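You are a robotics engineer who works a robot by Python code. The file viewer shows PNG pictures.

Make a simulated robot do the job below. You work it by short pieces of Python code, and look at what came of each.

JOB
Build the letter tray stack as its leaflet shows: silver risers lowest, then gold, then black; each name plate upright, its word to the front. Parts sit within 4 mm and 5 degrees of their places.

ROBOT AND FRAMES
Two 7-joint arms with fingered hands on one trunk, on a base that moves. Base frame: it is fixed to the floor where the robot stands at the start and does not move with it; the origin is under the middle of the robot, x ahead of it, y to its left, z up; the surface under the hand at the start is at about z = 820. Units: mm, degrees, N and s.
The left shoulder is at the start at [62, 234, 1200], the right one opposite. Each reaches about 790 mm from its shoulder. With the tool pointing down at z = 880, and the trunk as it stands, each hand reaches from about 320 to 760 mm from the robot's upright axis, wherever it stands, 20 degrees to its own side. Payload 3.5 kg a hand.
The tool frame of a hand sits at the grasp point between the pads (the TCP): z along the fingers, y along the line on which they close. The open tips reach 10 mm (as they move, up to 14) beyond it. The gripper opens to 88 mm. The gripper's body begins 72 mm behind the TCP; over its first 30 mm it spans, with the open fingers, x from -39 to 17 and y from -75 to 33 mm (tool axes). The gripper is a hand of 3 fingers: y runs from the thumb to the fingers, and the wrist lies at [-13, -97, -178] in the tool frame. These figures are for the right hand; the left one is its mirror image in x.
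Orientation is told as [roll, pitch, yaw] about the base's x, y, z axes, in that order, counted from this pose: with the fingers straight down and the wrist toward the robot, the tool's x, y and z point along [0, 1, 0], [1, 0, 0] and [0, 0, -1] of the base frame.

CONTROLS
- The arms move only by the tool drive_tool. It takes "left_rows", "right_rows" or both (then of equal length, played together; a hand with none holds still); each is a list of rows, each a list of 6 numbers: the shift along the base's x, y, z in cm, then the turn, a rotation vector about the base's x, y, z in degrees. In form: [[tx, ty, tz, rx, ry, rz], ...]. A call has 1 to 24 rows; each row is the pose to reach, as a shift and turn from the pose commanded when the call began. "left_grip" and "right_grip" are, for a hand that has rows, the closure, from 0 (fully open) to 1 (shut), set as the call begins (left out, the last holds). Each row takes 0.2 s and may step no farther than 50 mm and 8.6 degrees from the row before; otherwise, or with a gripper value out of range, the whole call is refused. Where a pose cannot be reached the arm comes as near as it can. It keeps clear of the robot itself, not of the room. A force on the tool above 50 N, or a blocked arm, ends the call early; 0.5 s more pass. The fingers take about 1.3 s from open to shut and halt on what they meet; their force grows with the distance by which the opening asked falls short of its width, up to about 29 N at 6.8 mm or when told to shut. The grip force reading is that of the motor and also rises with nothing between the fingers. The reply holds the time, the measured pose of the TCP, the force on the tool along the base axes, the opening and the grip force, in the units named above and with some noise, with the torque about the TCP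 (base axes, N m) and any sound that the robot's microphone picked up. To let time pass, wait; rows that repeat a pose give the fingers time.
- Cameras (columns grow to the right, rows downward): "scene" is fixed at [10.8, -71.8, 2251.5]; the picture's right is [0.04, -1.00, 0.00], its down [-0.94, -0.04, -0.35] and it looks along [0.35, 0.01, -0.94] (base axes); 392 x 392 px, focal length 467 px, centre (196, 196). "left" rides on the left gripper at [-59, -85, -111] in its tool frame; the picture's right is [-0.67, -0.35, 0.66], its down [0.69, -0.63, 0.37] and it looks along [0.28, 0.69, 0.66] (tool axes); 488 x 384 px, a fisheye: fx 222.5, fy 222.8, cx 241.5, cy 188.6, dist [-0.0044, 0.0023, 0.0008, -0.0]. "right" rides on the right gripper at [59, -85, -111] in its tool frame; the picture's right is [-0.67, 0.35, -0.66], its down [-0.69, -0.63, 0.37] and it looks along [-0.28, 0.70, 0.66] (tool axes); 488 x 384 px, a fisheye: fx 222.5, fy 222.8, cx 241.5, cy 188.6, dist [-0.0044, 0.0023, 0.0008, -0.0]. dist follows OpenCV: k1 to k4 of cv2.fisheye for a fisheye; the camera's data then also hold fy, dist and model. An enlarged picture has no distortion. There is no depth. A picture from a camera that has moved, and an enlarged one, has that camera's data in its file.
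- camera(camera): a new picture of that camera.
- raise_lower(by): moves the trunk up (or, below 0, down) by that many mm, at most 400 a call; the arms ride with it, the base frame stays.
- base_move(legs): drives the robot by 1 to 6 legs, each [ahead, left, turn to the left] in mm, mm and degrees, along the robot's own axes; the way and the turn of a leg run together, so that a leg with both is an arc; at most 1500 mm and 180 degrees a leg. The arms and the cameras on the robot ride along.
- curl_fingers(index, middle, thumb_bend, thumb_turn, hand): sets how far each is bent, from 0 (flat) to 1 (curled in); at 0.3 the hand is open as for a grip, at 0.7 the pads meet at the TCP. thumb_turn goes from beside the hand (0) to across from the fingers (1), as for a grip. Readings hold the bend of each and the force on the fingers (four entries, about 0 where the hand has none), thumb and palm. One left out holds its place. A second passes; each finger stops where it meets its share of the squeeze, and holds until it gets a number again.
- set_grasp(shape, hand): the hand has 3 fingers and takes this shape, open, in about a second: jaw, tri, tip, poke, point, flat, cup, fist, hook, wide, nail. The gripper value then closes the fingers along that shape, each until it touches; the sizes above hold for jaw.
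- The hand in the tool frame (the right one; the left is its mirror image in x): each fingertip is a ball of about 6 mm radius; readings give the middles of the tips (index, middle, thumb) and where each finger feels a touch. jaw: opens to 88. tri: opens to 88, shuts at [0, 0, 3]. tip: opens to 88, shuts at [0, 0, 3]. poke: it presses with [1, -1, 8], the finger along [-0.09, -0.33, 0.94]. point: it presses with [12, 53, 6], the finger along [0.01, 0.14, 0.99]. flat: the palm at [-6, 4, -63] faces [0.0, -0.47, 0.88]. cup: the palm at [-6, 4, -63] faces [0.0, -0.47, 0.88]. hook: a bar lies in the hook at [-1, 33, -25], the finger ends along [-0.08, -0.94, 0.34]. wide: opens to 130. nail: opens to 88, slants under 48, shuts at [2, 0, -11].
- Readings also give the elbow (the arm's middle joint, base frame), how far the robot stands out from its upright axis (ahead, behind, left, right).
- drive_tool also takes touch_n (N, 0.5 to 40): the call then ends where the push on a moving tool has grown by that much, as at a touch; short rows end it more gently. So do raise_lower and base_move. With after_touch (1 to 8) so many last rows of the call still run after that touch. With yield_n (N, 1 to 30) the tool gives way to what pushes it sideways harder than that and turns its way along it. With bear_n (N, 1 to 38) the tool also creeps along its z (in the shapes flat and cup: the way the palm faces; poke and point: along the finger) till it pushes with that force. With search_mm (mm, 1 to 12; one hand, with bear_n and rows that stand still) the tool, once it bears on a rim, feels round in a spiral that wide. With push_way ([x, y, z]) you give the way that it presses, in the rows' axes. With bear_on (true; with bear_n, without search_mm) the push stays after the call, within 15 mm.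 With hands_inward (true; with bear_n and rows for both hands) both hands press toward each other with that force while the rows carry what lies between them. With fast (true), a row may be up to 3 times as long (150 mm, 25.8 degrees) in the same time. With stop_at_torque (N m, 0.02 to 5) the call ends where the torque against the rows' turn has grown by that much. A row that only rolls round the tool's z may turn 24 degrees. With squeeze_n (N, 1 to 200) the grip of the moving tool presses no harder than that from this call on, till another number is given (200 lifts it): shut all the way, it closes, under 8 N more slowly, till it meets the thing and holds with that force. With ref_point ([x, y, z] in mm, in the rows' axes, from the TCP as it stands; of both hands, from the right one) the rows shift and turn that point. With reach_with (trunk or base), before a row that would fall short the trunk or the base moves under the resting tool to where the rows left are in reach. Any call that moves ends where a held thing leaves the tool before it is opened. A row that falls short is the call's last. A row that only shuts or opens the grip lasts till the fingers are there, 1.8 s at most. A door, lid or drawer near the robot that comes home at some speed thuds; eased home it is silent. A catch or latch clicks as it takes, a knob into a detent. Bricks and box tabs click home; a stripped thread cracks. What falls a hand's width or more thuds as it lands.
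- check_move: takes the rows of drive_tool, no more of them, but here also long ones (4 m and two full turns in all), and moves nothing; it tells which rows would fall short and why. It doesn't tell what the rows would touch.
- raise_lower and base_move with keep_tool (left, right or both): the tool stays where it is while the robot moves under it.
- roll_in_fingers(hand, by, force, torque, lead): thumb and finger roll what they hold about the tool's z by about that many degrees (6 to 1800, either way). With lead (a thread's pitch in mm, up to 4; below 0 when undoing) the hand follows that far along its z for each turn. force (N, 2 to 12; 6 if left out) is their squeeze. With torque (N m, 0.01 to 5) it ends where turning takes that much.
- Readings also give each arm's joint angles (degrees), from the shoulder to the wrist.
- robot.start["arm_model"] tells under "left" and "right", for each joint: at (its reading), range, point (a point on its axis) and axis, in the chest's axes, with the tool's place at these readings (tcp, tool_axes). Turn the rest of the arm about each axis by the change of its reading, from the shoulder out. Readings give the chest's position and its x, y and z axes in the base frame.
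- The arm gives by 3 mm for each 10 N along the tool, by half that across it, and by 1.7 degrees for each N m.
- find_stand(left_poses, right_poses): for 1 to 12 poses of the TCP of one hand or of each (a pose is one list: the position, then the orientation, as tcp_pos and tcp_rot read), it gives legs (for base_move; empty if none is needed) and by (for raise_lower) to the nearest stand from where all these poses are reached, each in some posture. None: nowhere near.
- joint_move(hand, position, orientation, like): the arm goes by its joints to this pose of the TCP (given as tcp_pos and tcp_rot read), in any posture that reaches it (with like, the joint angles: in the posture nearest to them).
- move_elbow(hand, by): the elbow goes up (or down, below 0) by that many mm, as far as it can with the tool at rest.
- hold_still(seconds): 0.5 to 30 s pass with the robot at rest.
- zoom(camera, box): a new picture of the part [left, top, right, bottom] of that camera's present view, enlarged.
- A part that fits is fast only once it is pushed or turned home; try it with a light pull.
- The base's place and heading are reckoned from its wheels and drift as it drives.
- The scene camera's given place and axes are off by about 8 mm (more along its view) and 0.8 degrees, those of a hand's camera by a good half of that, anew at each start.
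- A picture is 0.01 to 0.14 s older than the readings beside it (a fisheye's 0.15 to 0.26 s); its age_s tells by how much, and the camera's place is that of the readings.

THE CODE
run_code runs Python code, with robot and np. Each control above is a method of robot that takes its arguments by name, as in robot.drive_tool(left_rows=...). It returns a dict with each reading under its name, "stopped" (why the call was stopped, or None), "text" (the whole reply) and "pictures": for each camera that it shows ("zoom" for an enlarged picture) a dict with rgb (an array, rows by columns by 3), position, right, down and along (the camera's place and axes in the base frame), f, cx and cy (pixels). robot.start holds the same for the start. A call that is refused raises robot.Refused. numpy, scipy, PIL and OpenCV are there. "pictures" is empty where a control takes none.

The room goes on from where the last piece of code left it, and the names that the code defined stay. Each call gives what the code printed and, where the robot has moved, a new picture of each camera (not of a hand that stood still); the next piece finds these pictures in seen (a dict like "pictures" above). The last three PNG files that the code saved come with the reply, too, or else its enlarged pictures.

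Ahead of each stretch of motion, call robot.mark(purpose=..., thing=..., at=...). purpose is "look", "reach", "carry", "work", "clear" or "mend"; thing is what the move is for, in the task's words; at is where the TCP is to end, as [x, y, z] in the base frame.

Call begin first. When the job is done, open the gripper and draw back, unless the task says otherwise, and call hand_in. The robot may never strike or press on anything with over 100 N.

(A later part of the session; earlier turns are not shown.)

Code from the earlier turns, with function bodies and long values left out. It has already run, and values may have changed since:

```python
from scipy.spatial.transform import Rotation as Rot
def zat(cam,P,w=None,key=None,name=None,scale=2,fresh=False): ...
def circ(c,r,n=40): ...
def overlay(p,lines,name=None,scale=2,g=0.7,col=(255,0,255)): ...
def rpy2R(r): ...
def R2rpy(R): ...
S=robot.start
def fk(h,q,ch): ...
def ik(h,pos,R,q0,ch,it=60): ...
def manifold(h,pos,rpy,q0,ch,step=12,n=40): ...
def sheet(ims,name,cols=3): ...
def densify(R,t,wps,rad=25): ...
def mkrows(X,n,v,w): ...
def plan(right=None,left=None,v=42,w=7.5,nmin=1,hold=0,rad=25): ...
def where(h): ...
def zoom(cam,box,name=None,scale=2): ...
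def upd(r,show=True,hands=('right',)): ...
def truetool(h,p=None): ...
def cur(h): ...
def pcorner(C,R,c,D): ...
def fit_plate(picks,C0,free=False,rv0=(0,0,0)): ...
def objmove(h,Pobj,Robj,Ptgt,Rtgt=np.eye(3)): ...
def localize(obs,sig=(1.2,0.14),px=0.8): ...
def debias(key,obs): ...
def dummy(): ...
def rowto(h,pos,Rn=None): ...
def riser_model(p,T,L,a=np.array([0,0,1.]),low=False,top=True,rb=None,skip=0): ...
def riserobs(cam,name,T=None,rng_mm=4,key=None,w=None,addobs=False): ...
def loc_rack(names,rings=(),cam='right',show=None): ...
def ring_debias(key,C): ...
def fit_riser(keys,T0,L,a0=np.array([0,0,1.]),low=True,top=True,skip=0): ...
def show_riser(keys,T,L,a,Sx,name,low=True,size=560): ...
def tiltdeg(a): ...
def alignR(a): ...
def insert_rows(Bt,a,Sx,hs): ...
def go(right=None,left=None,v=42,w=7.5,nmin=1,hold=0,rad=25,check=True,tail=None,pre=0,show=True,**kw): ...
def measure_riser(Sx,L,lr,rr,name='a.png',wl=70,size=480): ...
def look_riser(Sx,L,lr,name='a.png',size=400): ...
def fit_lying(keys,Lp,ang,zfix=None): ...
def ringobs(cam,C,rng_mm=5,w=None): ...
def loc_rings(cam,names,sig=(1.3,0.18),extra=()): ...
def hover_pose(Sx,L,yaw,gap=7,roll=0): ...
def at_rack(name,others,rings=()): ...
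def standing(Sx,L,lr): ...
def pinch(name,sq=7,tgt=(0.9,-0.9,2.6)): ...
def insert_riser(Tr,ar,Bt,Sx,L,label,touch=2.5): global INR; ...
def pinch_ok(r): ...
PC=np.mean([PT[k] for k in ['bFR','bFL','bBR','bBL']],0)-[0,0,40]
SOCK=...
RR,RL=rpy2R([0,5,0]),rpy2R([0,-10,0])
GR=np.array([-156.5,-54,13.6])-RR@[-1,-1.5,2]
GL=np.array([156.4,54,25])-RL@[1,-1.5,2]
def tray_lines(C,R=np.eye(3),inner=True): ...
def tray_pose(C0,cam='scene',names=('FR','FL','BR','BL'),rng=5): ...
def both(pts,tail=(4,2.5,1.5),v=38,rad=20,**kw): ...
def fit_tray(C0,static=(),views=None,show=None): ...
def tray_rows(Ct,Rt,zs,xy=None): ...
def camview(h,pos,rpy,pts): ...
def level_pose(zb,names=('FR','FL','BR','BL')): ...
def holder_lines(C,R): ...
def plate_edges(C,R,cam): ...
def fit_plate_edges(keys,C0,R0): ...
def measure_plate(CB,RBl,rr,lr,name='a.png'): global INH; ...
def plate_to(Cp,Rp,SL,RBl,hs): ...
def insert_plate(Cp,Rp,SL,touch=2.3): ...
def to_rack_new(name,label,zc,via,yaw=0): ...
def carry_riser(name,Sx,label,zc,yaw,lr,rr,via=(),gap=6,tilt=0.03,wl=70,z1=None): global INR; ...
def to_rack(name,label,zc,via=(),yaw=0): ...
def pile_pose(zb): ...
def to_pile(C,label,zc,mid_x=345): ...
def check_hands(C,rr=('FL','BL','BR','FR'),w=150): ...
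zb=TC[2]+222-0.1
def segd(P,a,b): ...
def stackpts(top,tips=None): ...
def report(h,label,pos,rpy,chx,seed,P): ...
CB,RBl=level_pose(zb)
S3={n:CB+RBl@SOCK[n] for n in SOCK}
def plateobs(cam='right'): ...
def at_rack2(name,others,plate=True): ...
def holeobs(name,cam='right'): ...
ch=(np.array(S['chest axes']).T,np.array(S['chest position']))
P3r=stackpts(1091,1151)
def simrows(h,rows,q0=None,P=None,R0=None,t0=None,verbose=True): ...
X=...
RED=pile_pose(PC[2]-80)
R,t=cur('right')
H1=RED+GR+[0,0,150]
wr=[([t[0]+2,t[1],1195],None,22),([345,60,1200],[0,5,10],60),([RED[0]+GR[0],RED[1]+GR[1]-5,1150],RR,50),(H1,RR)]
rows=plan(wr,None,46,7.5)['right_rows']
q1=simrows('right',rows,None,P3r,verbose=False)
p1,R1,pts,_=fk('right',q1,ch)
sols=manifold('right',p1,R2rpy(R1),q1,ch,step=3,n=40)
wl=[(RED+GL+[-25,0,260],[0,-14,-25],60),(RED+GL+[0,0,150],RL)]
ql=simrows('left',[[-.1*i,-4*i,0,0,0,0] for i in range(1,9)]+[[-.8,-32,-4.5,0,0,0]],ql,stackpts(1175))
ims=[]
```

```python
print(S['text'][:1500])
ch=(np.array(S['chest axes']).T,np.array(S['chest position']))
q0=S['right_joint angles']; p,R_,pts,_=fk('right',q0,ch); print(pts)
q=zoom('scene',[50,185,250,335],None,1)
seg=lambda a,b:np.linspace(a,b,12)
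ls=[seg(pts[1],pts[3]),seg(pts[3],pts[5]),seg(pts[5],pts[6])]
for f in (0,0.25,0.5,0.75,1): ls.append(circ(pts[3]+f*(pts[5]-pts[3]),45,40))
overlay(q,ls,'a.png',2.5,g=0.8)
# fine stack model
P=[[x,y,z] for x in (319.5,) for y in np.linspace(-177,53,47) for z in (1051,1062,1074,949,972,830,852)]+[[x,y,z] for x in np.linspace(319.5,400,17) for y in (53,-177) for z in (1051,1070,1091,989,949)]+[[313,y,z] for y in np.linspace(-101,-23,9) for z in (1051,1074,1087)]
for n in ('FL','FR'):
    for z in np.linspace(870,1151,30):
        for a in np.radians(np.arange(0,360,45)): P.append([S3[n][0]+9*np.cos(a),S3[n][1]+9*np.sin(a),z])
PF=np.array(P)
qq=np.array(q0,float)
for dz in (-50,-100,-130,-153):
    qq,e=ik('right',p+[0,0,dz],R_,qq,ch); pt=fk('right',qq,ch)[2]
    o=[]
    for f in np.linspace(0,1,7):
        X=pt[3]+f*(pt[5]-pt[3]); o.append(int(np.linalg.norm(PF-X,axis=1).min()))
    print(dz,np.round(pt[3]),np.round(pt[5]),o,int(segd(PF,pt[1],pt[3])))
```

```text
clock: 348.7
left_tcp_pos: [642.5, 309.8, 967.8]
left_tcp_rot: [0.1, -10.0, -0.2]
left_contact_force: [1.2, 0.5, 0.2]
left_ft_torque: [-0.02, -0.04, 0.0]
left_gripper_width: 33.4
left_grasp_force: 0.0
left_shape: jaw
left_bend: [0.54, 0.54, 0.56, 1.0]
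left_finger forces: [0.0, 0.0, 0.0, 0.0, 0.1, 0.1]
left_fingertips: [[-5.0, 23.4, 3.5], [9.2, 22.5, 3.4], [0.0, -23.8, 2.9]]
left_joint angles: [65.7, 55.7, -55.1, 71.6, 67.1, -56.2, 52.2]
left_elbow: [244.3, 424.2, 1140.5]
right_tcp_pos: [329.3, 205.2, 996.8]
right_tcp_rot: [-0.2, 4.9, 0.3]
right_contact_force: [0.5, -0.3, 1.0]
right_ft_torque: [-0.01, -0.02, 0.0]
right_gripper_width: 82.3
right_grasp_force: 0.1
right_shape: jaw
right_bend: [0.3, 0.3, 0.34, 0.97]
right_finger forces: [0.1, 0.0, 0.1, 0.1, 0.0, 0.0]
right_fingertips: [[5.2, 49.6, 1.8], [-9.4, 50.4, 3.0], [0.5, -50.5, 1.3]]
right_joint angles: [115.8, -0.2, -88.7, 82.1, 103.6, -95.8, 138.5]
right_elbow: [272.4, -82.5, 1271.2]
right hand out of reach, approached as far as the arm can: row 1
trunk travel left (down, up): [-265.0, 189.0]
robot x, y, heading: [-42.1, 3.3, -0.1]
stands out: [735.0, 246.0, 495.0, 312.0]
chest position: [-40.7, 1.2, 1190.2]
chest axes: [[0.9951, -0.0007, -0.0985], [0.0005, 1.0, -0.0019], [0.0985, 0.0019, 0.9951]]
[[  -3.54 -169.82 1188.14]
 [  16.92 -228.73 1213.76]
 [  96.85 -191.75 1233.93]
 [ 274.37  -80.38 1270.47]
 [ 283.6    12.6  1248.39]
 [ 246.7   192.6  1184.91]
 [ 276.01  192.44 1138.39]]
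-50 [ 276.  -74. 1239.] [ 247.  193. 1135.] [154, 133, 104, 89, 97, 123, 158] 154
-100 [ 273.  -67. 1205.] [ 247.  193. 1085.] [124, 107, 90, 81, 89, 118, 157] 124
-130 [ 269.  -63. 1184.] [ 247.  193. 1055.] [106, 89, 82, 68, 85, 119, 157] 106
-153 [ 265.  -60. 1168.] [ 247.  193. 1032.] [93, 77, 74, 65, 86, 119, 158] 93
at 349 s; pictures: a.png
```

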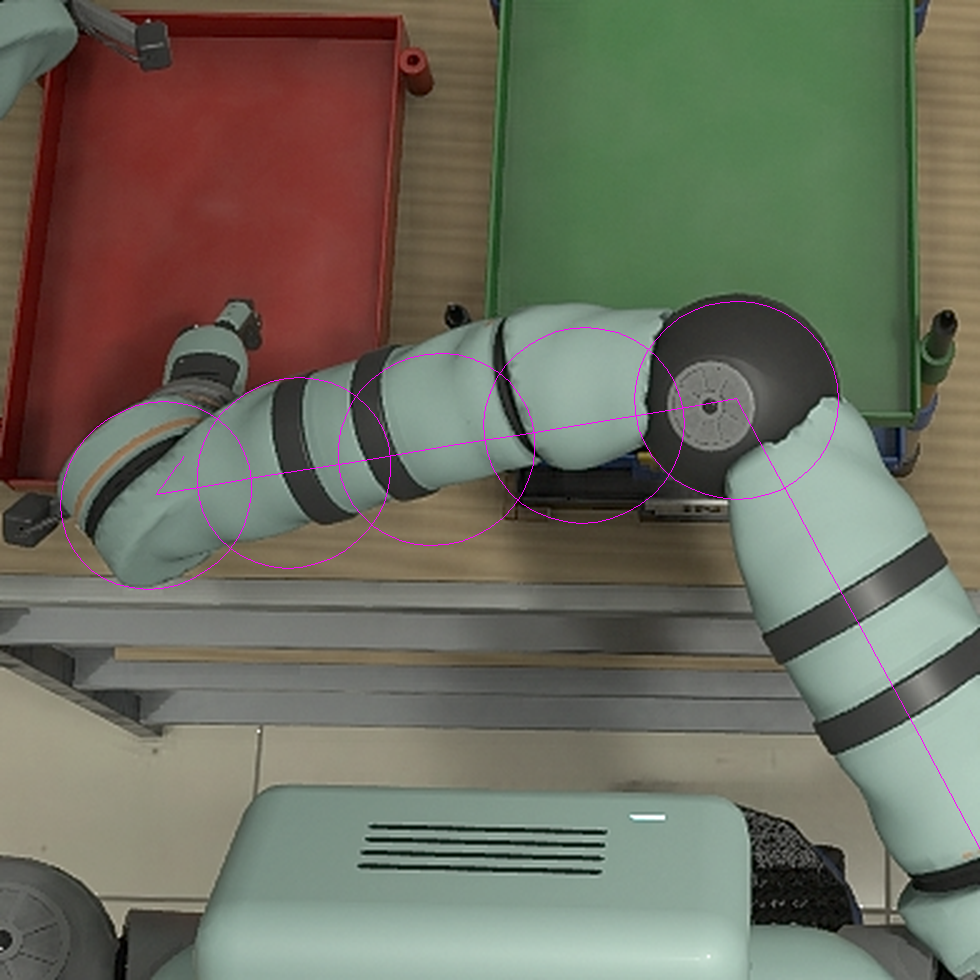

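```python
r=upd(robot.move_elbow(hand='right',by=45))
ch=(np.array(S['chest axes']).T,np.array(S['chest position']))
def predict(dx=0):
    chx=(ch[0],ch[1]+[dx,0,0]); qq=np.array(S['right_joint angles'],float); p,R_,_,_=fk('right',qq,ch)
    for dz in (0,-50,-100,-130,845-S['right_tcp_pos'][2]):
        qq,e=ik('right',p+[0,0,dz],R_,qq,chx); pt=fk('right',qq,chx)[2]
        o=[int(np.linalg.norm(PF-(pt[3]+f*(pt[5]-pt[3])),axis=1).min()) for f in np.linspace(0,1,7)]
    print(dx,np.round(qq),np.round(pt[3]),o)
predict(); predict(-25)
dummy()
```

```text
t 349.2 stopped: None
  right [330.1, 205.6, 998.4] [-0.2, 4.9, 0.3] F [0.1, -0.5, 0.1] T [0.02, 0.01, 0.0] w 82.3 g 0.1 
     q [115.8, -0.2, -88.7, 82.1, 103.6, -95.8, 138.5] elb [272.4, -82.5, 1271.2] ff [0.0, 0.0, 0.0, 0.1, 0.1, 0.0] tips [[5.2, 49.6, 1.8], [-9.4, 50.4, 3.0], [0.5, -50.5, 1.3]]
    right hand out of reach, approached as far as the arm can row 1
0 [  99.  -11. -102.   71.   86.  -85.  139.] [ 264.  -60. 1167.] [94, 77, 74, 66, 87, 120, 158]
-25 [  98.  -11. -101.   66.   85.  -83.  133.] [ 241.  -64. 1161.] [103, 88, 87, 76, 92, 121, 158]
at 349 s; pictures: scene, _.png
```

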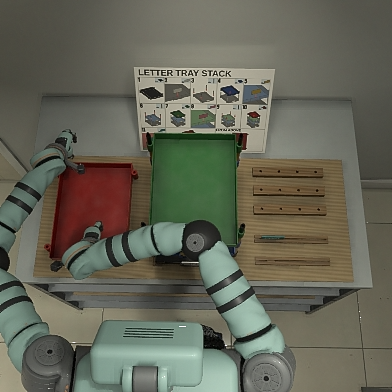

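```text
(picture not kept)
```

```python
for dx in (-25,-35,-45):
    predict(dx); chx=(ch[0],ch[1]+[dx,0,0])
    ql=np.array(S['left_joint angles'],float)
    for P_ in (RED+GL,RED+GL+[0,0,170],RED+GL+[0,0,345],RED+GL+[-3,-160,345],np.array([477,-62,1175])+GL,np.array([477,-62,1135])+GL):
        ql,e=ik('left',P_,np.array(RL) if np.ndim(RL)==2 else rpy2R(RL),ql,chx,it=100); pt=fk('left',ql,chx)[2]
        print('    left',np.round(P_),np.round(ql),round(e,1),np.round(pt[3]),int(segd(stackpts(1175),pt[3],pt[5])))
dummy()
```

```text
-25 [  98.  -11. -101.   66.   85.  -83.  133.] [ 241.  -64. 1161.] [103, 88, 87, 76, 92, 121, 158]
    left [641. 310. 857.] [ 63.  41. -58.  47.  62. -38.  39.] 0.0 [ 241.  371. 1089.] 276
    left [ 641.  310. 1027.] [ 73.  53. -54.  63.  75. -61.  46.] 0.0 [ 241.  408. 1166.] 269
    left [ 641.  310. 1202.] [ 92.  53. -50.  53.  89. -81.  42.] 0.0 [ 255.  381. 1252.] 319
    left [ 638.  150. 1202.] [ 99.  39. -57.  56.  84. -86.  62.] 0.0 [ 282.  305. 1263.] 214
    left [ 635.   -9. 1202.] [111.  12. -60.  26.  80. -81.  62.] 0.0 [ 273.  149. 1282.] 138
    left [ 635.   -9. 1162.] [105.  15. -62.  36.  77. -81.  69.] 0.0 [ 284.  173. 1258.] 117
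-35 [  97.  -11. -101.   64.   84.  -82.  131.] [ 231.  -65. 1158.] [108, 93, 92, 81, 94, 122, 158]
    left [641. 310. 857.] [ 65.  39. -58.  41.  65. -36.  33.] 0.0 [ 239.  356. 1090.] 276
    left [ 641.  310. 1027.] [ 75.  51. -54.  59.  76. -60.  43.] 0.0 [ 238.  397. 1168.] 269
    left [ 641.  310. 1202.] [ 94.  51. -51.  48.  89. -79.  39.] 0.0 [ 251.  368. 1256.] 313
    left [ 638.  150. 1202.] [100.  37. -57.  51.  84. -84.  59.] 0.0 [ 274.  294. 1265.] 214
    left [ 635.   -9. 1202.] [114.   6. -62.  11.  83. -75.  53.] 2.8 [ 250.  117. 1287.] 137
    left [ 635.   -9. 1162.] [113.   1. -62.   2.  82. -69.  48.] 1.8 [ 243.   95. 1270.] 113
-45 [  96.  -11. -100.   62.   84.  -81.  128.] [ 221.  -66. 1155.] [114, 99, 98, 86, 97, 123, 158]
    left [641. 310. 857.] [ 67.  35. -57.  33.  70. -35.  26.] 0.0 [ 238.  336. 1093.] 268
    left [ 641.  310. 1027.] [ 77.  49. -55.  54.  77. -58.  40.] 0.0 [ 235.  386. 1170.] 269
    left [ 641.  310. 1202.] [ 95.  48. -52.  41.  89. -78.  35.] 0.0 [ 247.  353. 1260.] 305
    left [ 638.  150. 1202.] [101.  35. -58.  45.  84. -81.  55.] 0.0 [ 266.  280. 1268.] 213
    left [ 635.   -9. 1202.] [111.   9. -58.  19.  76. -77.  57.] 11.4 [ 250.  138. 1280.] 135
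    left [ 635.   -9. 1162.] [110.   5. -62.  11.  79. -70.  53.] 3.1 [ 245.  118. 1266.] 111
at 349 s; pictures: _.png
```

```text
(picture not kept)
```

```python
RRm=np.array(RR) if np.ndim(RR)==2 else rpy2R(RR); RLm=np.array(RL) if np.ndim(RL)==2 else rpy2R(RL)
def evalstand(dx,dy,dz,rr=[0,5,0]):
    chx=(ch[0],ch[1]+[dx,dy,dz]); q=ik('right',RED+GR,rpy2R(rr),[100,-7,-93,77,88,-94,141],chx,it=100)[0]
    sols=manifold('right',RED+GR,rr,q,chx,step=3,n=25); ok=[s for s in sols if fk('right',s,chx)[2][3][1]<=chx[1][1]-80]
    if ok:
        s=max(ok,key=lambda s:fk('right',s,chx)[2][3][2]); pt=fk('right',s,chx)[2]
        o=[int(np.linalg.norm(PF-(pt[3]+f*(pt[5]-pt[3])),axis=1).min()) for f in np.linspace(0,1,7)][:5]; txt=f'elb {np.round(pt[3])} clear {o} q2 {s[1]:.0f}'
    else: txt='no posture with the elbow at its side'
    l1,e1=ik('left',RED+GL,RLm,[63,41,-58,47,62,-38,39],chx,it=100); l2,e2=ik('left',np.array([477,-62,1175])+GL,RLm,[108,21,-62,47,83,-90,76],chx,it=100)
    p4,e4=ik('right',np.array([317,-62,1165.]),rpy2R([0,-10,2]),[120,56,-73,137,118,-116,148],chx,it=100)
    print((dx,dy,dz),txt,'| left q4 pile',int(l1[3]),round(e1),'stack',int(l2[3]),round(e2),'| plate q4',int(p4[3]),round(e4))
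for s in [(0,0,0),(-25,0,0),(-25,20,0),(-45,20,0),(0,40,0),(0,80,0),(-30,60,0),(0,0,50),(-25,0,50),(-25,15,60),(-15,20,40),(-20,30,70),(0,120,0)]: evalstand(*s)
for rr in ([0,0,0],[0,-5,0],[6,5,0],[6,0,0]): print(rr); evalstand(0,0,0,rr); evalstand(-25,0,0,rr)
dummy()
```

```text
(0, 0, 0) elb [ 267.  -81. 1122.] clear [58, 53, 61, 62, 81] q2 -10 | left q4 pile 59 0 stack 45 0 | plate q4 140 0
(-25, 0, 0) elb [ 242.  -80. 1126.] clear [80, 73, 76, 74, 87] q2 -10 | left q4 pile 47 0 stack 25 0 | plate q4 136 0
(-25, 20, 0) elb [ 253.  -61. 1168.] clear [101, 84, 81, 70, 88] q2 -7 | left q4 pile 48 0 stack 11 2 | plate q4 138 0
(-45, 20, 0) elb [ 232.  -60. 1169.] clear [115, 98, 92, 81, 94] q2 -7 | left q4 pile 35 0 stack 2 22 | plate q4 135 0
(0, 40, 0) elb [ 280.  -40. 1198.] clear [115, 93, 73, 64, 86] q2 -5 | left q4 pile 61 0 stack 31 0 | plate q4 144 0
(0, 80, 0) elb [ 278.    1. 1244.] clear [127, 95, 78, 85, 97] q2 -3 | left q4 pile 62 0 stack 5 8 | plate q4 144 8
(-30, 60, 0) elb [ 250.  -20. 1226.] clear [143, 112, 95, 86, 98] q2 -4 | left q4 pile 48 0 stack 2 25 | plate q4 141 0
(0, 0, 50) elb [ 245.  -81. 1124.] clear [77, 70, 74, 73, 86] q2 -13 | left q4 pile 49 0 stack 52 0 | plate q4 143 0
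(-25, 0, 50) elb [ 219.  -79. 1124.] clear [100, 91, 91, 86, 94] q2 -13 | left q4 pile 33 0 stack 37 0 | plate q4 139 0
(-25, 15, 60) elb [ 233.  -64. 1162.] clear [109, 93, 91, 80, 93] q2 -11 | left q4 pile 31 0 stack 33 0 | plate q4 141 0
(-15, 20, 40) elb [ 254.  -60. 1170.] clear [101, 84, 80, 70, 88] q2 -9 | left q4 pile 45 0 stack 36 0 | plate q4 143 0
(-20, 30, 70) elb [ 244.  -51. 1186.] clear [120, 100, 88, 77, 93] q2 -10 | left q4 pile 33 0 stack 32 0 | plate q4 144 0
(0, 120, 0) elb [ 275.   38. 1272.] clear [141, 109, 91, 96, 109] q2 -1 | left q4 pile 62 0 stack 2 31 | plate q4 144 12
[0, 0, 0]
(0, 0, 0) elb [ 263.  -81. 1111.] clear [56, 56, 67, 72, 91] q2 -10 | left q4 pile 59 0 stack 45 0 | plate q4 140 0
(-25, 0, 0) elb [ 239.  -81. 1116.] clear [79, 76, 83, 84, 97] q2 -10 | left q4 pile 47 0 stack 25 0 | plate q4 136 0
[0, -5, 0]
(0, 0, 0) elb [ 258.  -80. 1100.] clear [56, 62, 75, 82, 101] q2 -11 | left q4 pile 59 0 stack 45 0 | plate q4 140 0
(-25, 0, 0) elb [ 235.  -81. 1104.] clear [79, 81, 90, 93, 108] q2 -11 | left q4 pile 47 0 stack 25 0 | plate q4 136 0
[6, 5, 0]
(0, 0, 0) elb [ 276.  -81. 1160.] clear [81, 65, 60, 58, 71] q2 -7 | left q4 pile 59 0 stack 45 0 | plate q4 140 0
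(-25, 0, 0) elb [ 251.  -79. 1168.] clear [101, 84, 77, 70, 79] q2 -7 | left q4 pile 47 0 stack 25 0 | plate q4 136 0
[6, 0, 0]
(0, 0, 0) elb [ 274.  -80. 1150.] clear [74, 62, 62, 67, 81] q2 -8 | left q4 pile 59 0 stack 45 0 | plate q4 140 0
(-25, 0, 0) elb [ 250.  -79. 1159.] clear [95, 82, 79, 79, 89] q2 -8 | left q4 pile 47 0 stack 25 0 | plate q4 136 0
at 349 s; pictures: _.png
```

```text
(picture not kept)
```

```python
evalstand(-14,0,70); evalstand(0,0,70)
robot.mark(purpose='reach',thing='red tray',at=(RED+GR).tolist())
r=upd(robot.raise_lower(by=70,keep_tool='both'),hands=('right','left'))
print(S['chest position'],S['chest axes'],S['trunk travel left (down, up)'])
ch=(np.array(S['chest axes']).T,np.array(S['chest position']))
evalstand(0,0,0); predict()
dummy()
```

```text
(-14, 0, 70) elb [ 218.  -79. 1123.] clear [102, 92, 92, 87, 94] q2 -15 | left q4 pile 34 0 stack 46 0 | plate q4 142 0
(0, 0, 70) elb [ 235.  -79. 1128.] clear [88, 80, 82, 78, 90] q2 -15 | left q4 pile 44 0 stack 54 0 | plate q4 144 0
t 351.0 stopped: None
  right [329.3, 203.8, 997.8] [-0.2, 5.0, 0.3] F [-0.5, -0.2, 0.3] T [-0.01, 0.01, -0.02] w 82.3 g 0.1 
     q [105.4, -5.7, -95.3, 75.6, 94.7, -88.2, 135.6] elb [257.0, -74.7, 1293.9] ff [0.0, 0.0, 0.0, 0.0, 0.0, 0.1] tips [[5.2, 49.6, 1.8], [-9.4, 50.4, 3.0], [0.5, -50.5, 1.3]]
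  left [641.7, 310.9, 966.9] [0.1, -9.9, -0.2] F [0.0, 0.2, 0.6] T [0.0, -0.03, 0.02] w 33.4 g 0.1 
     q [60.7, 46.4, -58.3, 57.5, 62.5, -44.6, 45.3] elb [238.3, 392.8, 1178.6] ff [0.0, 0.0, 0.0, 0.0, 0.1, 0.1] tips [[-5.0, 23.4, 3.5], [9.2, 22.5, 3.4], [0.0, -23.8, 2.9]]
[-58.2, 2.0, 1260.6] [[0.9991, -0.0006, -0.0424], [0.0005, 1.0, -0.0019], [0.0424, 0.0019, 0.9991]] [-335.0, 119.0]
(0, 0, 0) elb [ 211.  -79. 1123.] clear [107, 97, 96, 90, 96] q2 -16 | left q4 pile 30 0 stack 44 0 | plate q4 141 0
0 [  86.  -19. -109.   54.   79.  -75.  130.] [ 223.  -49. 1185.] [133, 113, 100, 88, 100, 125, 158]
at 351 s; pictures: scene, _.png
```

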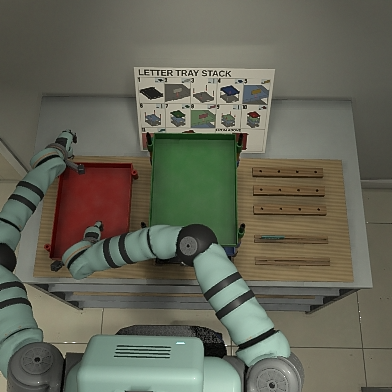

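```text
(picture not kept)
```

```python
loc_rings('right',[RED+SOCK[n] for n in SOCK]); loc_rings('left',[RED+SOCK[n] for n in ('BL','BR')])
r=go(right=[(RED+GR+[0,0,20],RR)],left=[(RED+GL+[0,0,20],RL)],v=24,tail=[6,4,2],right_grip=0.72,left_grip=0.7)
check_hands(RED,w=130)
```

```text
stop ('right', 111) [ 0.1   0.1  -1.57  0.08  0.03  0.05] res [ 0.  -0.1 -0.3  0.2  0.   0.1  0.2 -0.1]
stop ('left', 67) [ 0.47 -0.97 -2.91  0.02  0.13 -0.07] res [-0.   0.   0.2 -0.3]
t 354.1 stopped: None
  right [327.4, 204.9, 867.1] [-0.2, 4.9, 0.3] F [-0.5, 0.2, -0.9] T [0.04, 0.0, 0.0] w 24.9 g 0.0 
     q [76.3, -14.7, -92.7, 59.0, 67.7, -89.2, 128.4] elb [225.1, -76.1, 1157.4] ff [0.0, 0.0, 0.0, 0.0, 0.0, 0.0] tips [[5.2, 18.0, 2.6], [-8.4, 17.8, 3.5], [0.1, -19.3, 3.0]]
  left [643.1, 310.8, 875.6] [0.1, -10.0, -0.2] F [0.8, -0.1, 1.1] T [-0.02, 0.01, 0.0] w 25.9 g 0.0 
     q [57.8, 35.7, -60.5, 38.8, 61.0, -29.6, 34.1] elb [245.8, 349.7, 1141.1] ff [0.1, 0.0, 0.0, 0.0, 0.0, 0.0] tips [[-4.7, 19.2, 3.6], [8.8, 19.0, 3.1], [-0.2, -20.2, 2.8]]
    left joints allow a turn about the tool's z of [0.0, 0.0]
    right joints allow a turn about the tool's z of [0.0, -60.0]
  out of view left 
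stop ('left', 68) [ 0.74  0.08  0.1  -0.    0.04 -0.02] res [0. 0.]
stop ('right', 112) [ 1.03  1.33 -0.33  0.12 -0.02 -0.03] res [-0.2  0.3  0.2 -0.5 -0.2  0.5  0.2 -0.2]
right [328.4  204.87 866.09] [-0.13  4.95  0.24] off [-0.18  0.97 20.86] tips [[-137.3, -46.8, 32.2], [-137.5, -60.4, 31.3], [-174.5, -52.0, 35.0]]
left [642.95 311.61 877.19] [ 0.12 -9.85 -0.07] off [ 2.02  1.71 20.2 ] tips [[179.1, 50.0, 47.2], [178.8, 63.5, 47.6], [140.1, 54.5, 41.2]]
at 354 s; pictures: scene, right, left, a.png
```

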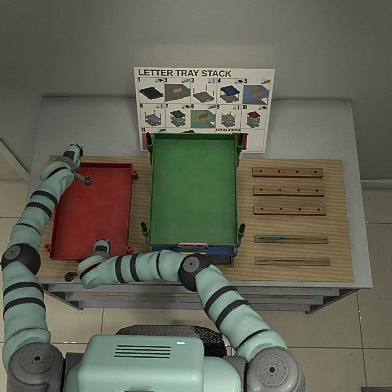

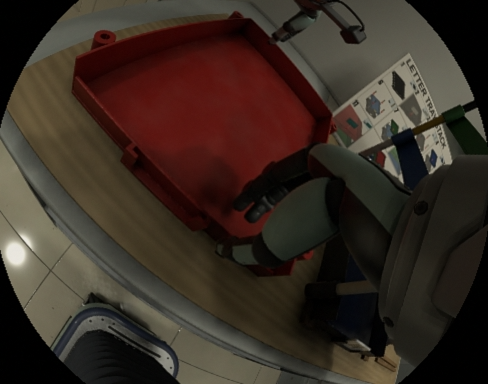

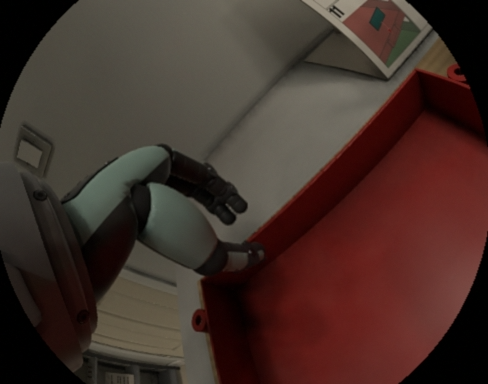

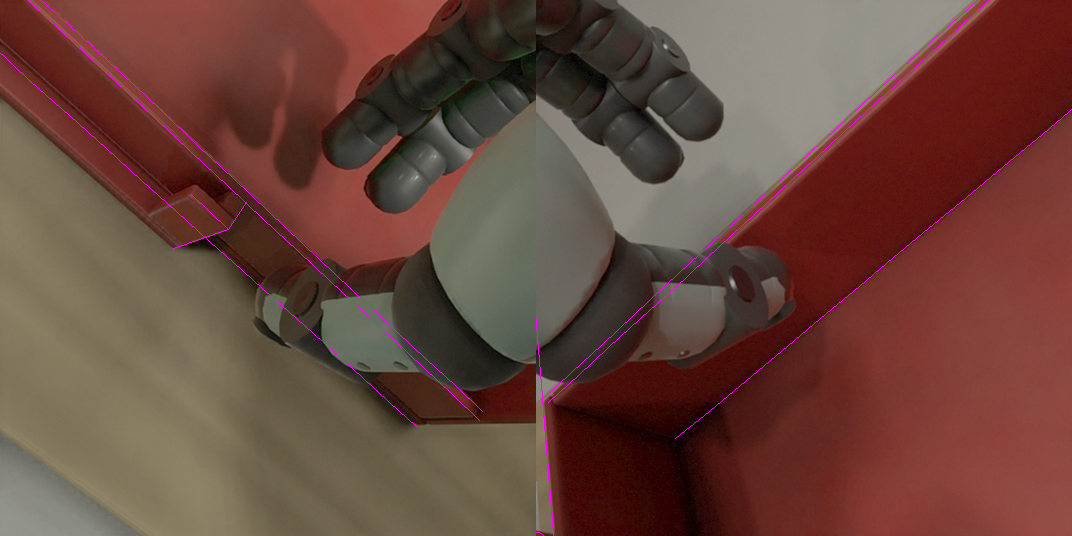

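```python
r=go(right=[(RED+GR+[-0.8,0,-0.5],RR)],left=[(RED+GL+[-0.5,-1,-0.5],RL)],v=5,right_grip=0.77,left_grip=0.75,touch_n=3)
print(r['stopped'])
check_hands(RED,w=100)
```

```text
t 355.5 stopped: None
  right [327.8, 203.5, 847.6] [0.2, 5.0, 0.0] F [0.1, -0.6, -0.3] T [-0.02, -0.01, -0.01] w 20.6 g 0.0 
     q [74.2, -16.0, -94.2, 55.7, 65.5, -86.4, 127.4] elb [221.0, -75.1, 1146.9] ff [0.0, 0.1, 0.1, 0.0, 0.0, 0.0] tips [[4.5, 15.7, 2.2], [-9.1, 15.4, 2.6], [0.3, -17.4, 2.9]]
  left [640.8, 307.4, 857.4] [0.0, -10.2, -0.1] F [-0.5, -0.5, -0.4] T [0.02, 0.01, 0.04] w 21.4 g 0.1 
     q [57.2, 32.6, -60.7, 33.8, 61.3, -25.7, 30.7] elb [245.7, 335.3, 1135.3] ff [0.0, 0.1, 0.0, 0.0, 0.0, 0.0] tips [[-5.1, 17.5, 3.3], [8.3, 17.1, 3.4], [0.1, -16.3, 1.8]]
    right hand out of reach, approached as far as the arm can row 6 (row 6: the arm would meet the robot's body; short by 4.0 mm and 0.0 degrees)
    left joints allow a turn about the tool's z of [0.0, 0.0]
    right joints allow a turn about the tool's z of [0.0, -60.0]
None
  out of view left 
stop ('left', 69) [-0.71  0.98 -0.88 -0.07 -0.05  0.01] res [-0.  0.]
  out of view right 
stop ('right', 113) [ 0.37 -0.21 -1.32  0.01 -0.06 -0.02] res [ 0.  -0.1 -0.1 -0.   0.1  0. ]
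right [327.94 203.69 848.41] [ 0.01  5.02 -0.16] off [-0.64 -0.21  3.18] tips [[-140.0, -48.8, 15.1], [-140.4, -62.4, 14.7], [-173.1, -52.9, 17.3]]
left [639.73 308.89 858.59] [  0.03 -10.23   0.13] off [-1.2  -1.02  1.6 ] tips [[174.2, 46.9, 28.7], [173.7, 60.3, 28.5], [140.6, 52.0, 24.2]]
at 356 s; pictures: scene, right, left, a.png
```

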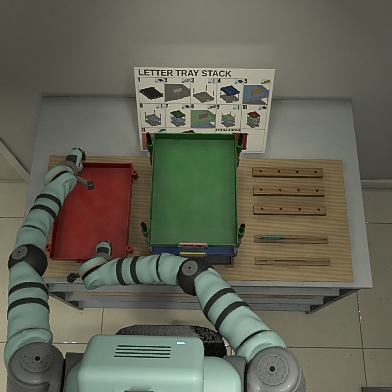

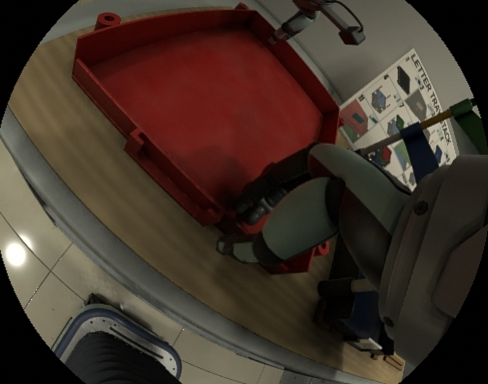

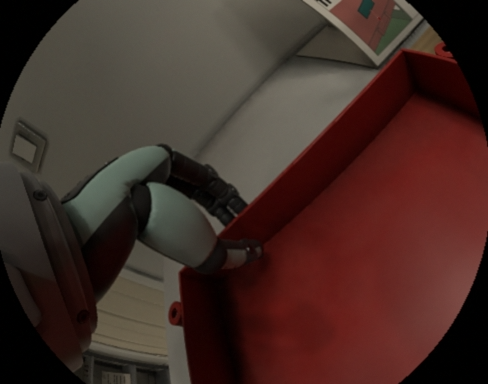

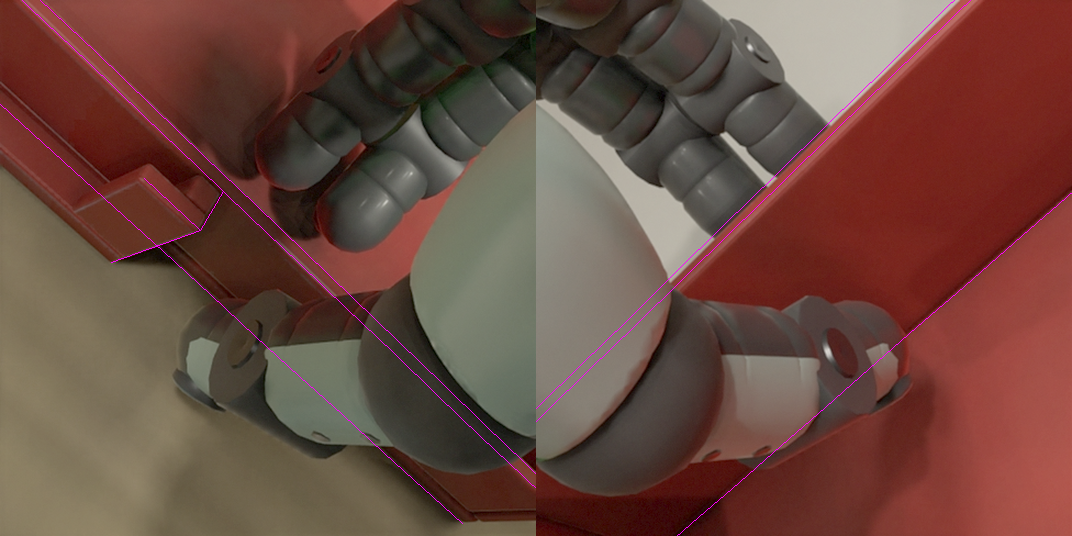

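```python
for row in ([0,0,0],[0,0,-.35],[0,-.3,-.35],[0,-.5,-.35],[0,-.8,-.35],[0,-1.2,-.35]):
    print(row,robot.check_move(right_rows=[row+[0,0,0]])['text'])
R,t=np.array(rpy2R(S['right_tcp_rot'])),np.array(S['right_tcp_pos']); print(np.array(S['right_fingertips'])@R.T+t)
dummy()
```

```text
[0, 0, 0] every row is in reach
right fingertips at the last pose, as now bent (base frame): [[343.0, 208.0, 844.0], [343.0, 194.0, 844.0], [311.0, 203.0, 847.0]]
[0, 0, -0.35] every row is in reach
right fingertips at the last pose, as now bent (base frame): [[343.0, 208.0, 841.0], [343.0, 194.0, 841.0], [311.0, 203.0, 844.0]]
[0, -0.3, -0.35] every row is in reach
right fingertips at the last pose, as now bent (base frame): [[343.0, 205.0, 841.0], [343.0, 191.0, 841.0], [311.0, 200.0, 844.0]]
[0, -0.5, -0.35] every row is in reach
right fingertips at the last pose, as now bent (base frame): [[343.0, 203.0, 841.0], [343.0, 189.0, 841.0], [311.0, 198.0, 844.0]]
[0, -0.8, -0.35] every row is in reach
right fingertips at the last pose, as now bent (base frame): [[343.0, 200.0, 841.0], [343.0, 186.0, 841.0], [311.0, 195.0, 844.0]]
[0, -1.2, -0.35] every row is in reach
right fingertips at the last pose, as now bent (base frame): [[343.0, 196.0, 841.0], [343.0, 182.0, 841.0], [311.0, 191.0, 844.0]]
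[[343.25 208.01 844.06]
 [342.91 194.41 843.64]
 [310.21 203.81 846.23]]
at 356 s; pictures: scene, _.png
```

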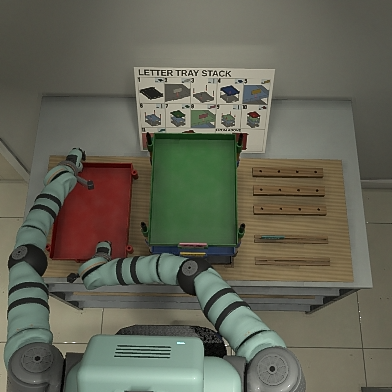

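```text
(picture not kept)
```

```python
r=upd(robot.drive_tool(right_rows=[[0,-.3,-.18,0,0,0],[0,-.5,-.37,0,0,0]],left_rows=[[0,.2,-.1,0,0,0],[0,.4,-.2,0,0,0]],touch_n=3),hands=('right','left'))
check_hands(RED,w=100)
```

```text
t 356.4 stopped: None
  right [327.4, 199.7, 844.5] [0.2, 5.0, 0.0] F [-0.5, -0.1, 0.4] T [0.03, -0.01, 0.01] w 20.6 g 0.0 
     q [73.7, -15.2, -94.7, 56.8, 65.0, -86.3, 127.8] elb [222.5, -82.0, 1141.6] ff [0.4, 0.0, 0.1, 0.1, 0.1, 0.0] tips [[4.5, 15.7, 2.2], [-9.1, 15.4, 2.6], [0.3, -17.4, 2.9]]
  left [640.3, 311.9, 855.7] [0.0, -10.2, -0.1] F [-1.0, -0.1, -0.3] T [0.03, -0.01, 0.02] w 21.4 g 0.0 
     q [57.1, 32.4, -60.6, 32.5, 63.3, -24.9, 28.0] elb [246.4, 335.9, 1131.3] ff [0.0, 0.0, 0.0, 0.0, 0.1, 0.1] tips [[-5.1, 17.5, 3.3], [8.3, 17.1, 3.4], [0.1, -16.3, 1.8]]
    right_touch [[8.1, 17.0, 10.1], None, None]
    left joints allow a turn about the tool's z of [0.0, 0.0]
    right joints allow a turn about the tool's z of [0.0, -60.0]
  out of view left 
stop ('left', 70) [-0.31 -0.67  0.31  0.04 -0.01  0.02] res [-0. -0.]
  out of view right 
stop ('right', 114) [-0.54  0.46 -1.38  0.15  0.05 -0.02] res [ 0.1 -0.   0.  -0.3 -0.1  0.2]
right [328.39 199.29 844.71] [ 0.16  4.98 -0.05] off [-0.18 -4.61 -0.52] tips [[-139.6, -53.1, 11.4], [-139.9, -66.7, 11.0], [-172.6, -57.3, 13.6]]
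left [639.92 312.19 855.66] [  0.02 -10.34   0.01] off [-1.01  2.29 -1.33] tips [[174.3, 50.2, 25.8], [174.0, 63.6, 25.6], [140.8, 55.4, 21.2]]
at 356 s; pictures: scene, right, left, a.png
```

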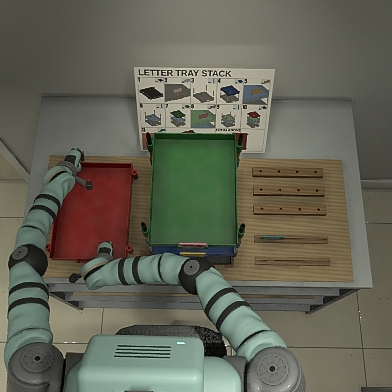

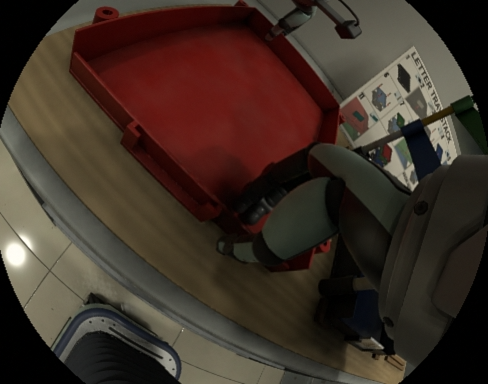

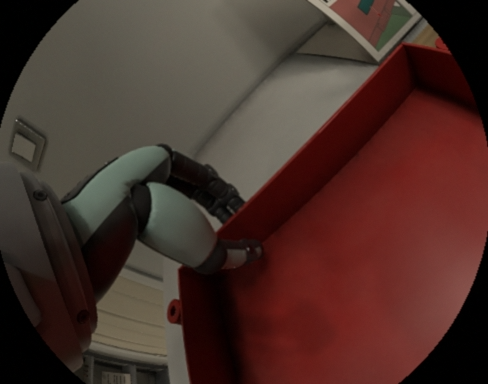

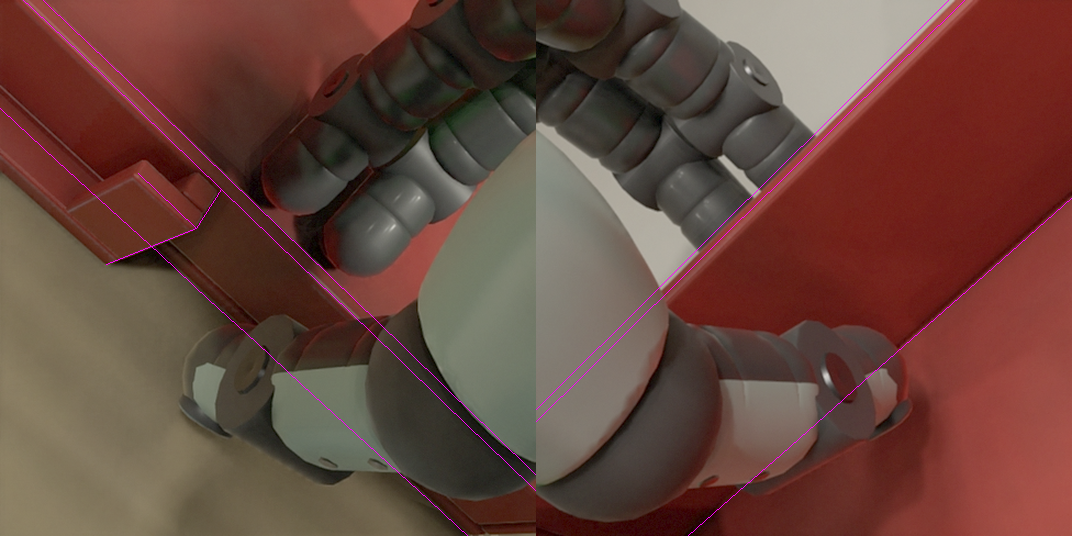

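```python
r=upd(robot.drive_tool(right_rows=[[-0.05,0,0.05,0,0,0]]*6,left_rows=[[0,0,0.03,0,0,0]]*6,right_grip=1.0,left_grip=1.0,squeeze_n=200),hands=('right','left'))
check_hands(RED,w=100)
ch=(np.array(S['chest axes']).T,np.array(S['chest position']))
rows=[[0,0,3.5*i,0,0,0] for i in range(1,11)]+[[-.08*i,-4*i,35,0,0,0] for i in range(1,9)]
simrows('right',rows,None,PF); simrows('left',rows,None,P3r);
```

```text
t 359.7 stopped: None
  right [328.5, 198.3, 845.8] [0.2, 4.9, 0.0] F [0.6, -0.1, -0.2] T [-0.01, -0.05, 0.03] w 0.0 g 28.8 
     q [73.8, -14.9, -94.7, 57.5, 65.0, -86.6, 128.2] elb [219.0, -81.8, 1144.8] ff [15.7, 10.7, 0.0, 0.0, 25.7, 0.0] tips [[4.7, 3.8, 3.2], [-11.0, 3.9, 3.0], [-0.3, -5.2, 2.2]]
  left [640.2, 311.8, 855.4] [0.0, -10.2, -0.1] F [-1.1, -0.1, 0.3] T [0.01, -0.02, 0.04] w 0.0 g 29.0 
     q [57.0, 32.7, -60.6, 33.2, 62.6, -25.1, 28.9] elb [244.8, 336.2, 1133.9] ff [15.8, 10.6, 0.0, 0.1, 27.1, 0.0] tips [[-5.3, 3.3, 2.8], [8.2, 3.8, 3.1], [-0.5, -5.0, 2.4]]
    left_mean force [-0.08, 0.05, 0.05]
    left_touch [[-5.9, 1.1, 1.9], [9.4, 1.2, 2.6], [-1.0, -2.2, 2.0]]
    right_mean force [-0.16, -0.01, 0.23]
    right_touch [[5.1, 1.1, 2.5], [-10.4, 1.3, 2.8], [-0.2, -2.0, 2.5]]
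    left joints allow a turn about the tool's z of [0.0, 0.0]
    right joints allow a turn about the tool's z of [0.0, -60.0]
  out of view left 
stop ('left', 71) [-0.02  0.05 -0.04 -0.   -0.   -0.  ] res [-0.  0.]
  out of view right 
stop ('right', 115) [-1.67  1.55 -1.74  0.1   0.13  0.21] res [ 0.  -0.1  0.3 -0.1 -0.2  0.1]
right [327.29 199.1  843.7 ] [ 0.17  4.76 -0.29] off [-1.28 -4.8  -1.53] tips [[-152.6, -53.1, 10.4], [-152.5, -68.8, 10.6], [-161.5, -58.1, 12.2]]
left [638.97 312.31 854.89] [  0.02 -10.29   0.03] off [-1.96  2.41 -2.11] tips [[159.3, 50.1, 23.0], [159.9, 63.6, 22.8], [151.1, 54.9, 21.9]]
[326. 200. 882.] elb [ 238.  -85. 1161.] clear 81 q [ 77. -12. -91.  64.  69. -93. 131.] 0.0
[326. 200. 917.] elb [ 249.  -90. 1179.] clear 87 q [ 81. -10. -88.  70.  73. -98. 133.] 0.0
[326. 200. 952.] elb [ 257.  -94. 1198.] clear 94 q [  84.   -8.  -85.   74.   78. -103.  135.] 0.0
[326. 200. 987.] elb [ 264.  -96. 1217.] clear 99 q [  87.   -6.  -81.   77.   83. -107.  137.] 0.0
[ 326.  200. 1022.] elb [ 269.  -98. 1238.] clear 112 q [  91.   -4.  -78.   79.   88. -111.  138.] 0.0
[ 326.  200. 1057.] elb [ 272.  -99. 1259.] clear 131 q [  95.   -3.  -75.   81.   93. -114.  139.] 0.0
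[ 326.  200. 1092.] elb [ 273.  -99. 1281.] clear 154 q [  98.   -1.  -72.   81.   98. -117.  139.] 0.0
[ 326.  200. 1127.] elb [ 272.  -99. 1304.] clear 180 q [ 102.   -0.  -70.   81.  103. -120.  140.] 0.0
[ 326.  200. 1162.] elb [ 269.  -99. 1327.] clear 204 q [ 106.    1.  -67.   80.  108. -122.  139.] 0.0
[ 326.  200. 1197.] elb [ 265.  -98. 1349.] clear 229 q [ 110.    2.  -65.   78.  112. -124.  139.] 0.0
[ 325.  160. 1197.] elb [ 279. -137. 1354.] clear 214 q [ 108.   10.  -66.   89.  115. -125.  143.] 0.0
[ 324.  120. 1197.] elb [ 288. -176. 1358.] clear 203 q [ 106.   17.  -66.   99.  117. -126.  145.] 0.0
[ 324.   80. 1197.] elb [ 292. -215. 1359.] clear 198 q [ 105.   25.  -66.  107.  118. -126.  146.] 0.0
[ 323.   40. 1197.] elb [ 292. -255. 1359.] clear 202 q [ 102.   32.  -65.  115.  119. -126.  146.] 0.0
[ 322.   -0. 1197.] elb [ 286. -295. 1355.] clear 211 q [ 100.   39.  -64.  121.  120. -126.  145.] 0.0
[ 321.  -40. 1197.] elb [ 275. -336. 1349.] clear 228 q [  96.   46.  -61.  127.  121. -126.  142.] 0.0
[ 320.  -80. 1197.] elb [ 258. -377. 1341.] clear 219 q [  92.   54.  -58.  132.  121. -125.  138.] 0.0
[ 320. -120. 1197.] elb [ 234. -416. 1331.] clear 206 q [  87.   62.  -53.  135.  121. -124.  132.] 0.0
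[639. 313. 893.] elb [ 243.  367. 1144.] clear 269 q [ 57.  39. -59.  45.  58. -32.  39.] 0.0
[639. 313. 928.] elb [ 240.  385. 1159.] clear 269 q [ 58.  43. -58.  52.  59. -39.  43.] 0.0
[639. 313. 963.] elb [ 238.  398. 1174.] clear 269 q [ 59.  46. -57.  58.  61. -44.  46.] 0.0
[639. 313. 998.] elb [ 238.  408. 1190.] clear 269 q [ 61.  49. -57.  62.  64. -49.  47.] 0.0
[ 639.  313. 1033.] elb [ 238.  414. 1207.] clear 269 q [ 64.  52. -56.  65.  67. -53.  48.] 0.0
[ 639.  313. 1068.] elb [ 239.  418. 1223.] clear 271 q [ 66.  53. -55.  67.  71. -57.  48.] 0.0
[ 639.  313. 1103.] elb [ 240.  420. 1240.] clear 278 q [ 69.  55. -54.  68.  74. -62.  48.] 0.0
[ 639.  313. 1138.] elb [ 242.  420. 1256.] clear 289 q [ 73.  56. -53.  68.  78. -66.  48.] 0.0
[ 639.  313. 1173.] elb [ 245.  417. 1273.] clear 304 q [ 76.  56. -53.  67.  81. -70.  48.] 0.0
[ 639.  313. 1208.] elb [ 248.  412. 1289.] clear 322 q [ 80.  56. -52.  65.  85. -74.  47.] 0.0
[ 638.  273. 1208.] elb [ 257.  399. 1291.] clear 290 q [ 81.  54. -54.  67.  82. -76.  53.] 0.0
[ 637.  233. 1208.] elb [ 267.  381. 1292.] clear 261 q [ 83.  50. -55.  69.  80. -78.  59.] 0.0
[ 636.  193. 1208.] elb [ 277.  360. 1294.] clear 234 q [ 85.  46. -57.  69.  79. -80.  64.] 0.0
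[ 635.  153. 1208.] elb [ 286.  335. 1296.] clear 212 q [ 87.  42. -58.  67.  78. -82.  69.] 0.0
[ 635.  113. 1208.] elb [ 294.  307. 1299.] clear 196 q [ 89.  36. -59.  65.  76. -83.  72.] 0.0
[ 634.   73. 1208.] elb [ 300.  275. 1303.] clear 187 q [ 92.  31. -60.  61.  75. -84.  75.] 0.0
[ 633.   33. 1208.] elb [ 302.  240. 1306.] clear 187 q [ 94.  25. -61.  55.  74. -84.  76.] 0.0
[ 632.   -7. 1208.] elb [ 299.  199. 1311.] clear 193 q [ 97.  17. -62.  47.  74. -83.  76.] 0.0
at 360 s; pictures: scene, right, left, a.png
```

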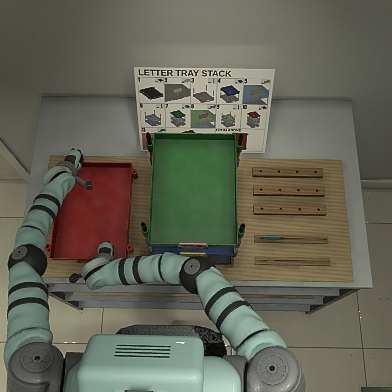

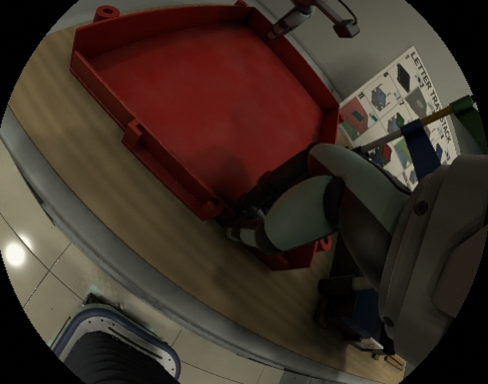

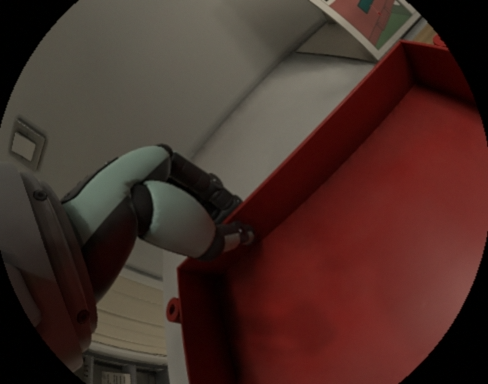

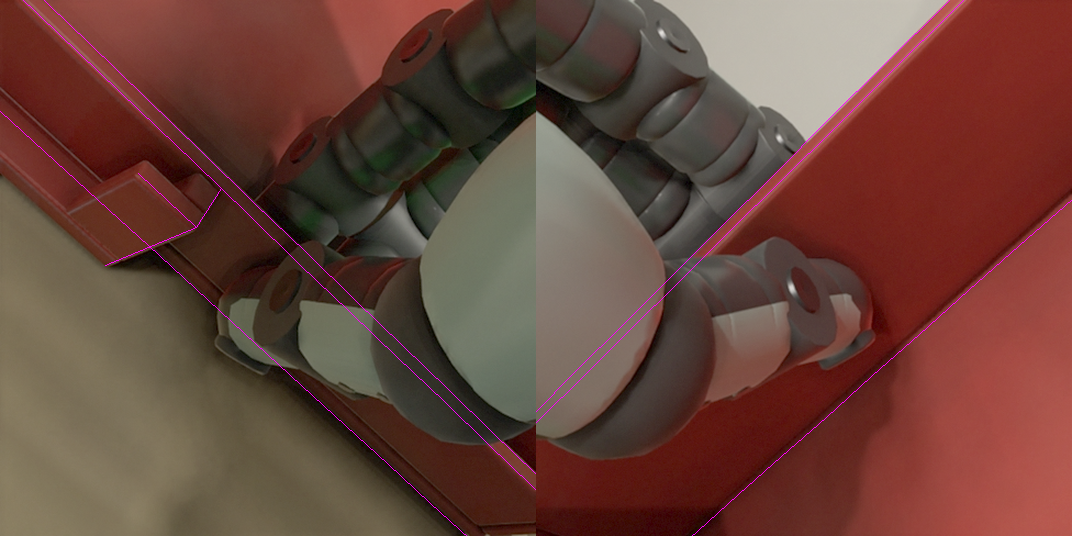

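```python
zb4=zb+84
robot.mark(purpose='carry',thing='red tray',at=(np.array([CB[0],CB[1],zb4])+GR).tolist())
r=both([[0,0,352]],tail=(),v=32)
C1=RED+[0,0,352]
Ct,Rt=fit_tray2(C1,np.eye(3),show='a.png')
```

```text
t 363.9 stopped: None
  right [328.3, 198.6, 1196.9] [0.2, 5.0, 0.0] F [1.8, 1.3, -1.6] T [0.01, -0.01, 0.03] w 0.0 g 29.5 
     q [119.9, 6.0, -76.0, 78.4, 116.5, -108.5, 132.8] elb [247.9, -106.5, 1398.1] ff [16.3, 10.2, 0.1, 0.1, 25.3, 0.0] tips [[5.1, 3.3, 2.0], [-11.0, 3.9, 3.0], [0.7, -5.9, 1.1]]
  left [639.0, 313.0, 1205.9] [0.1, -10.2, -0.1] F [-1.2, -1.2, -1.6] T [0.0, -0.03, 0.03] w 0.0 g 29.0 
     q [79.6, 56.8, -51.8, 65.3, 84.8, -73.7, 46.7] elb [243.3, 408.7, 1293.4] ff [15.9, 11.0, 0.1, 0.0, 28.0, 0.0] tips [[-5.3, 3.3, 2.8], [9.6, 3.8, 4.2], [0.1, -4.9, 0.8]]
    left_touch [[-5.6, 2.2, 2.1], [9.3, 0.8, 3.1], [0.2, -2.3, 2.6]]
    right_touch [[3.9, 1.2, 2.6], [-10.6, 0.6, 2.6], [0.5, -1.9, 2.1]]
    left joints allow a turn about the tool's z of [50.0, -60.0]
    right joints allow a turn about the tool's z of [0.0, -140.0]
  rejected scene  3.1 2.5
  out of view right 
  out of view left 
tray [   6.08  319.62 1181.65] rot [0.02 0.34 0.48] sd [0.37 0.3  0.65 0.16 0.17 0.07]
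  res [('sFR', 0.0), ('sFL', 0.1), ('sBR', 0.1), ('rFL', 0.0), ('rFR', 0.0), ('lBL', 0.0)]
   FR hole - riser xy [  7.12 318.52] z 1182.3
   FL hole - riser xy [  4.92 318.47] z 1182.4
   BR hole - riser xy [  7.08 320.7 ] z 1180.9
   BL hole - riser xy [  5.19 320.79] z 1181.0
at 364 s; pictures: scene, right, left, a.png
```

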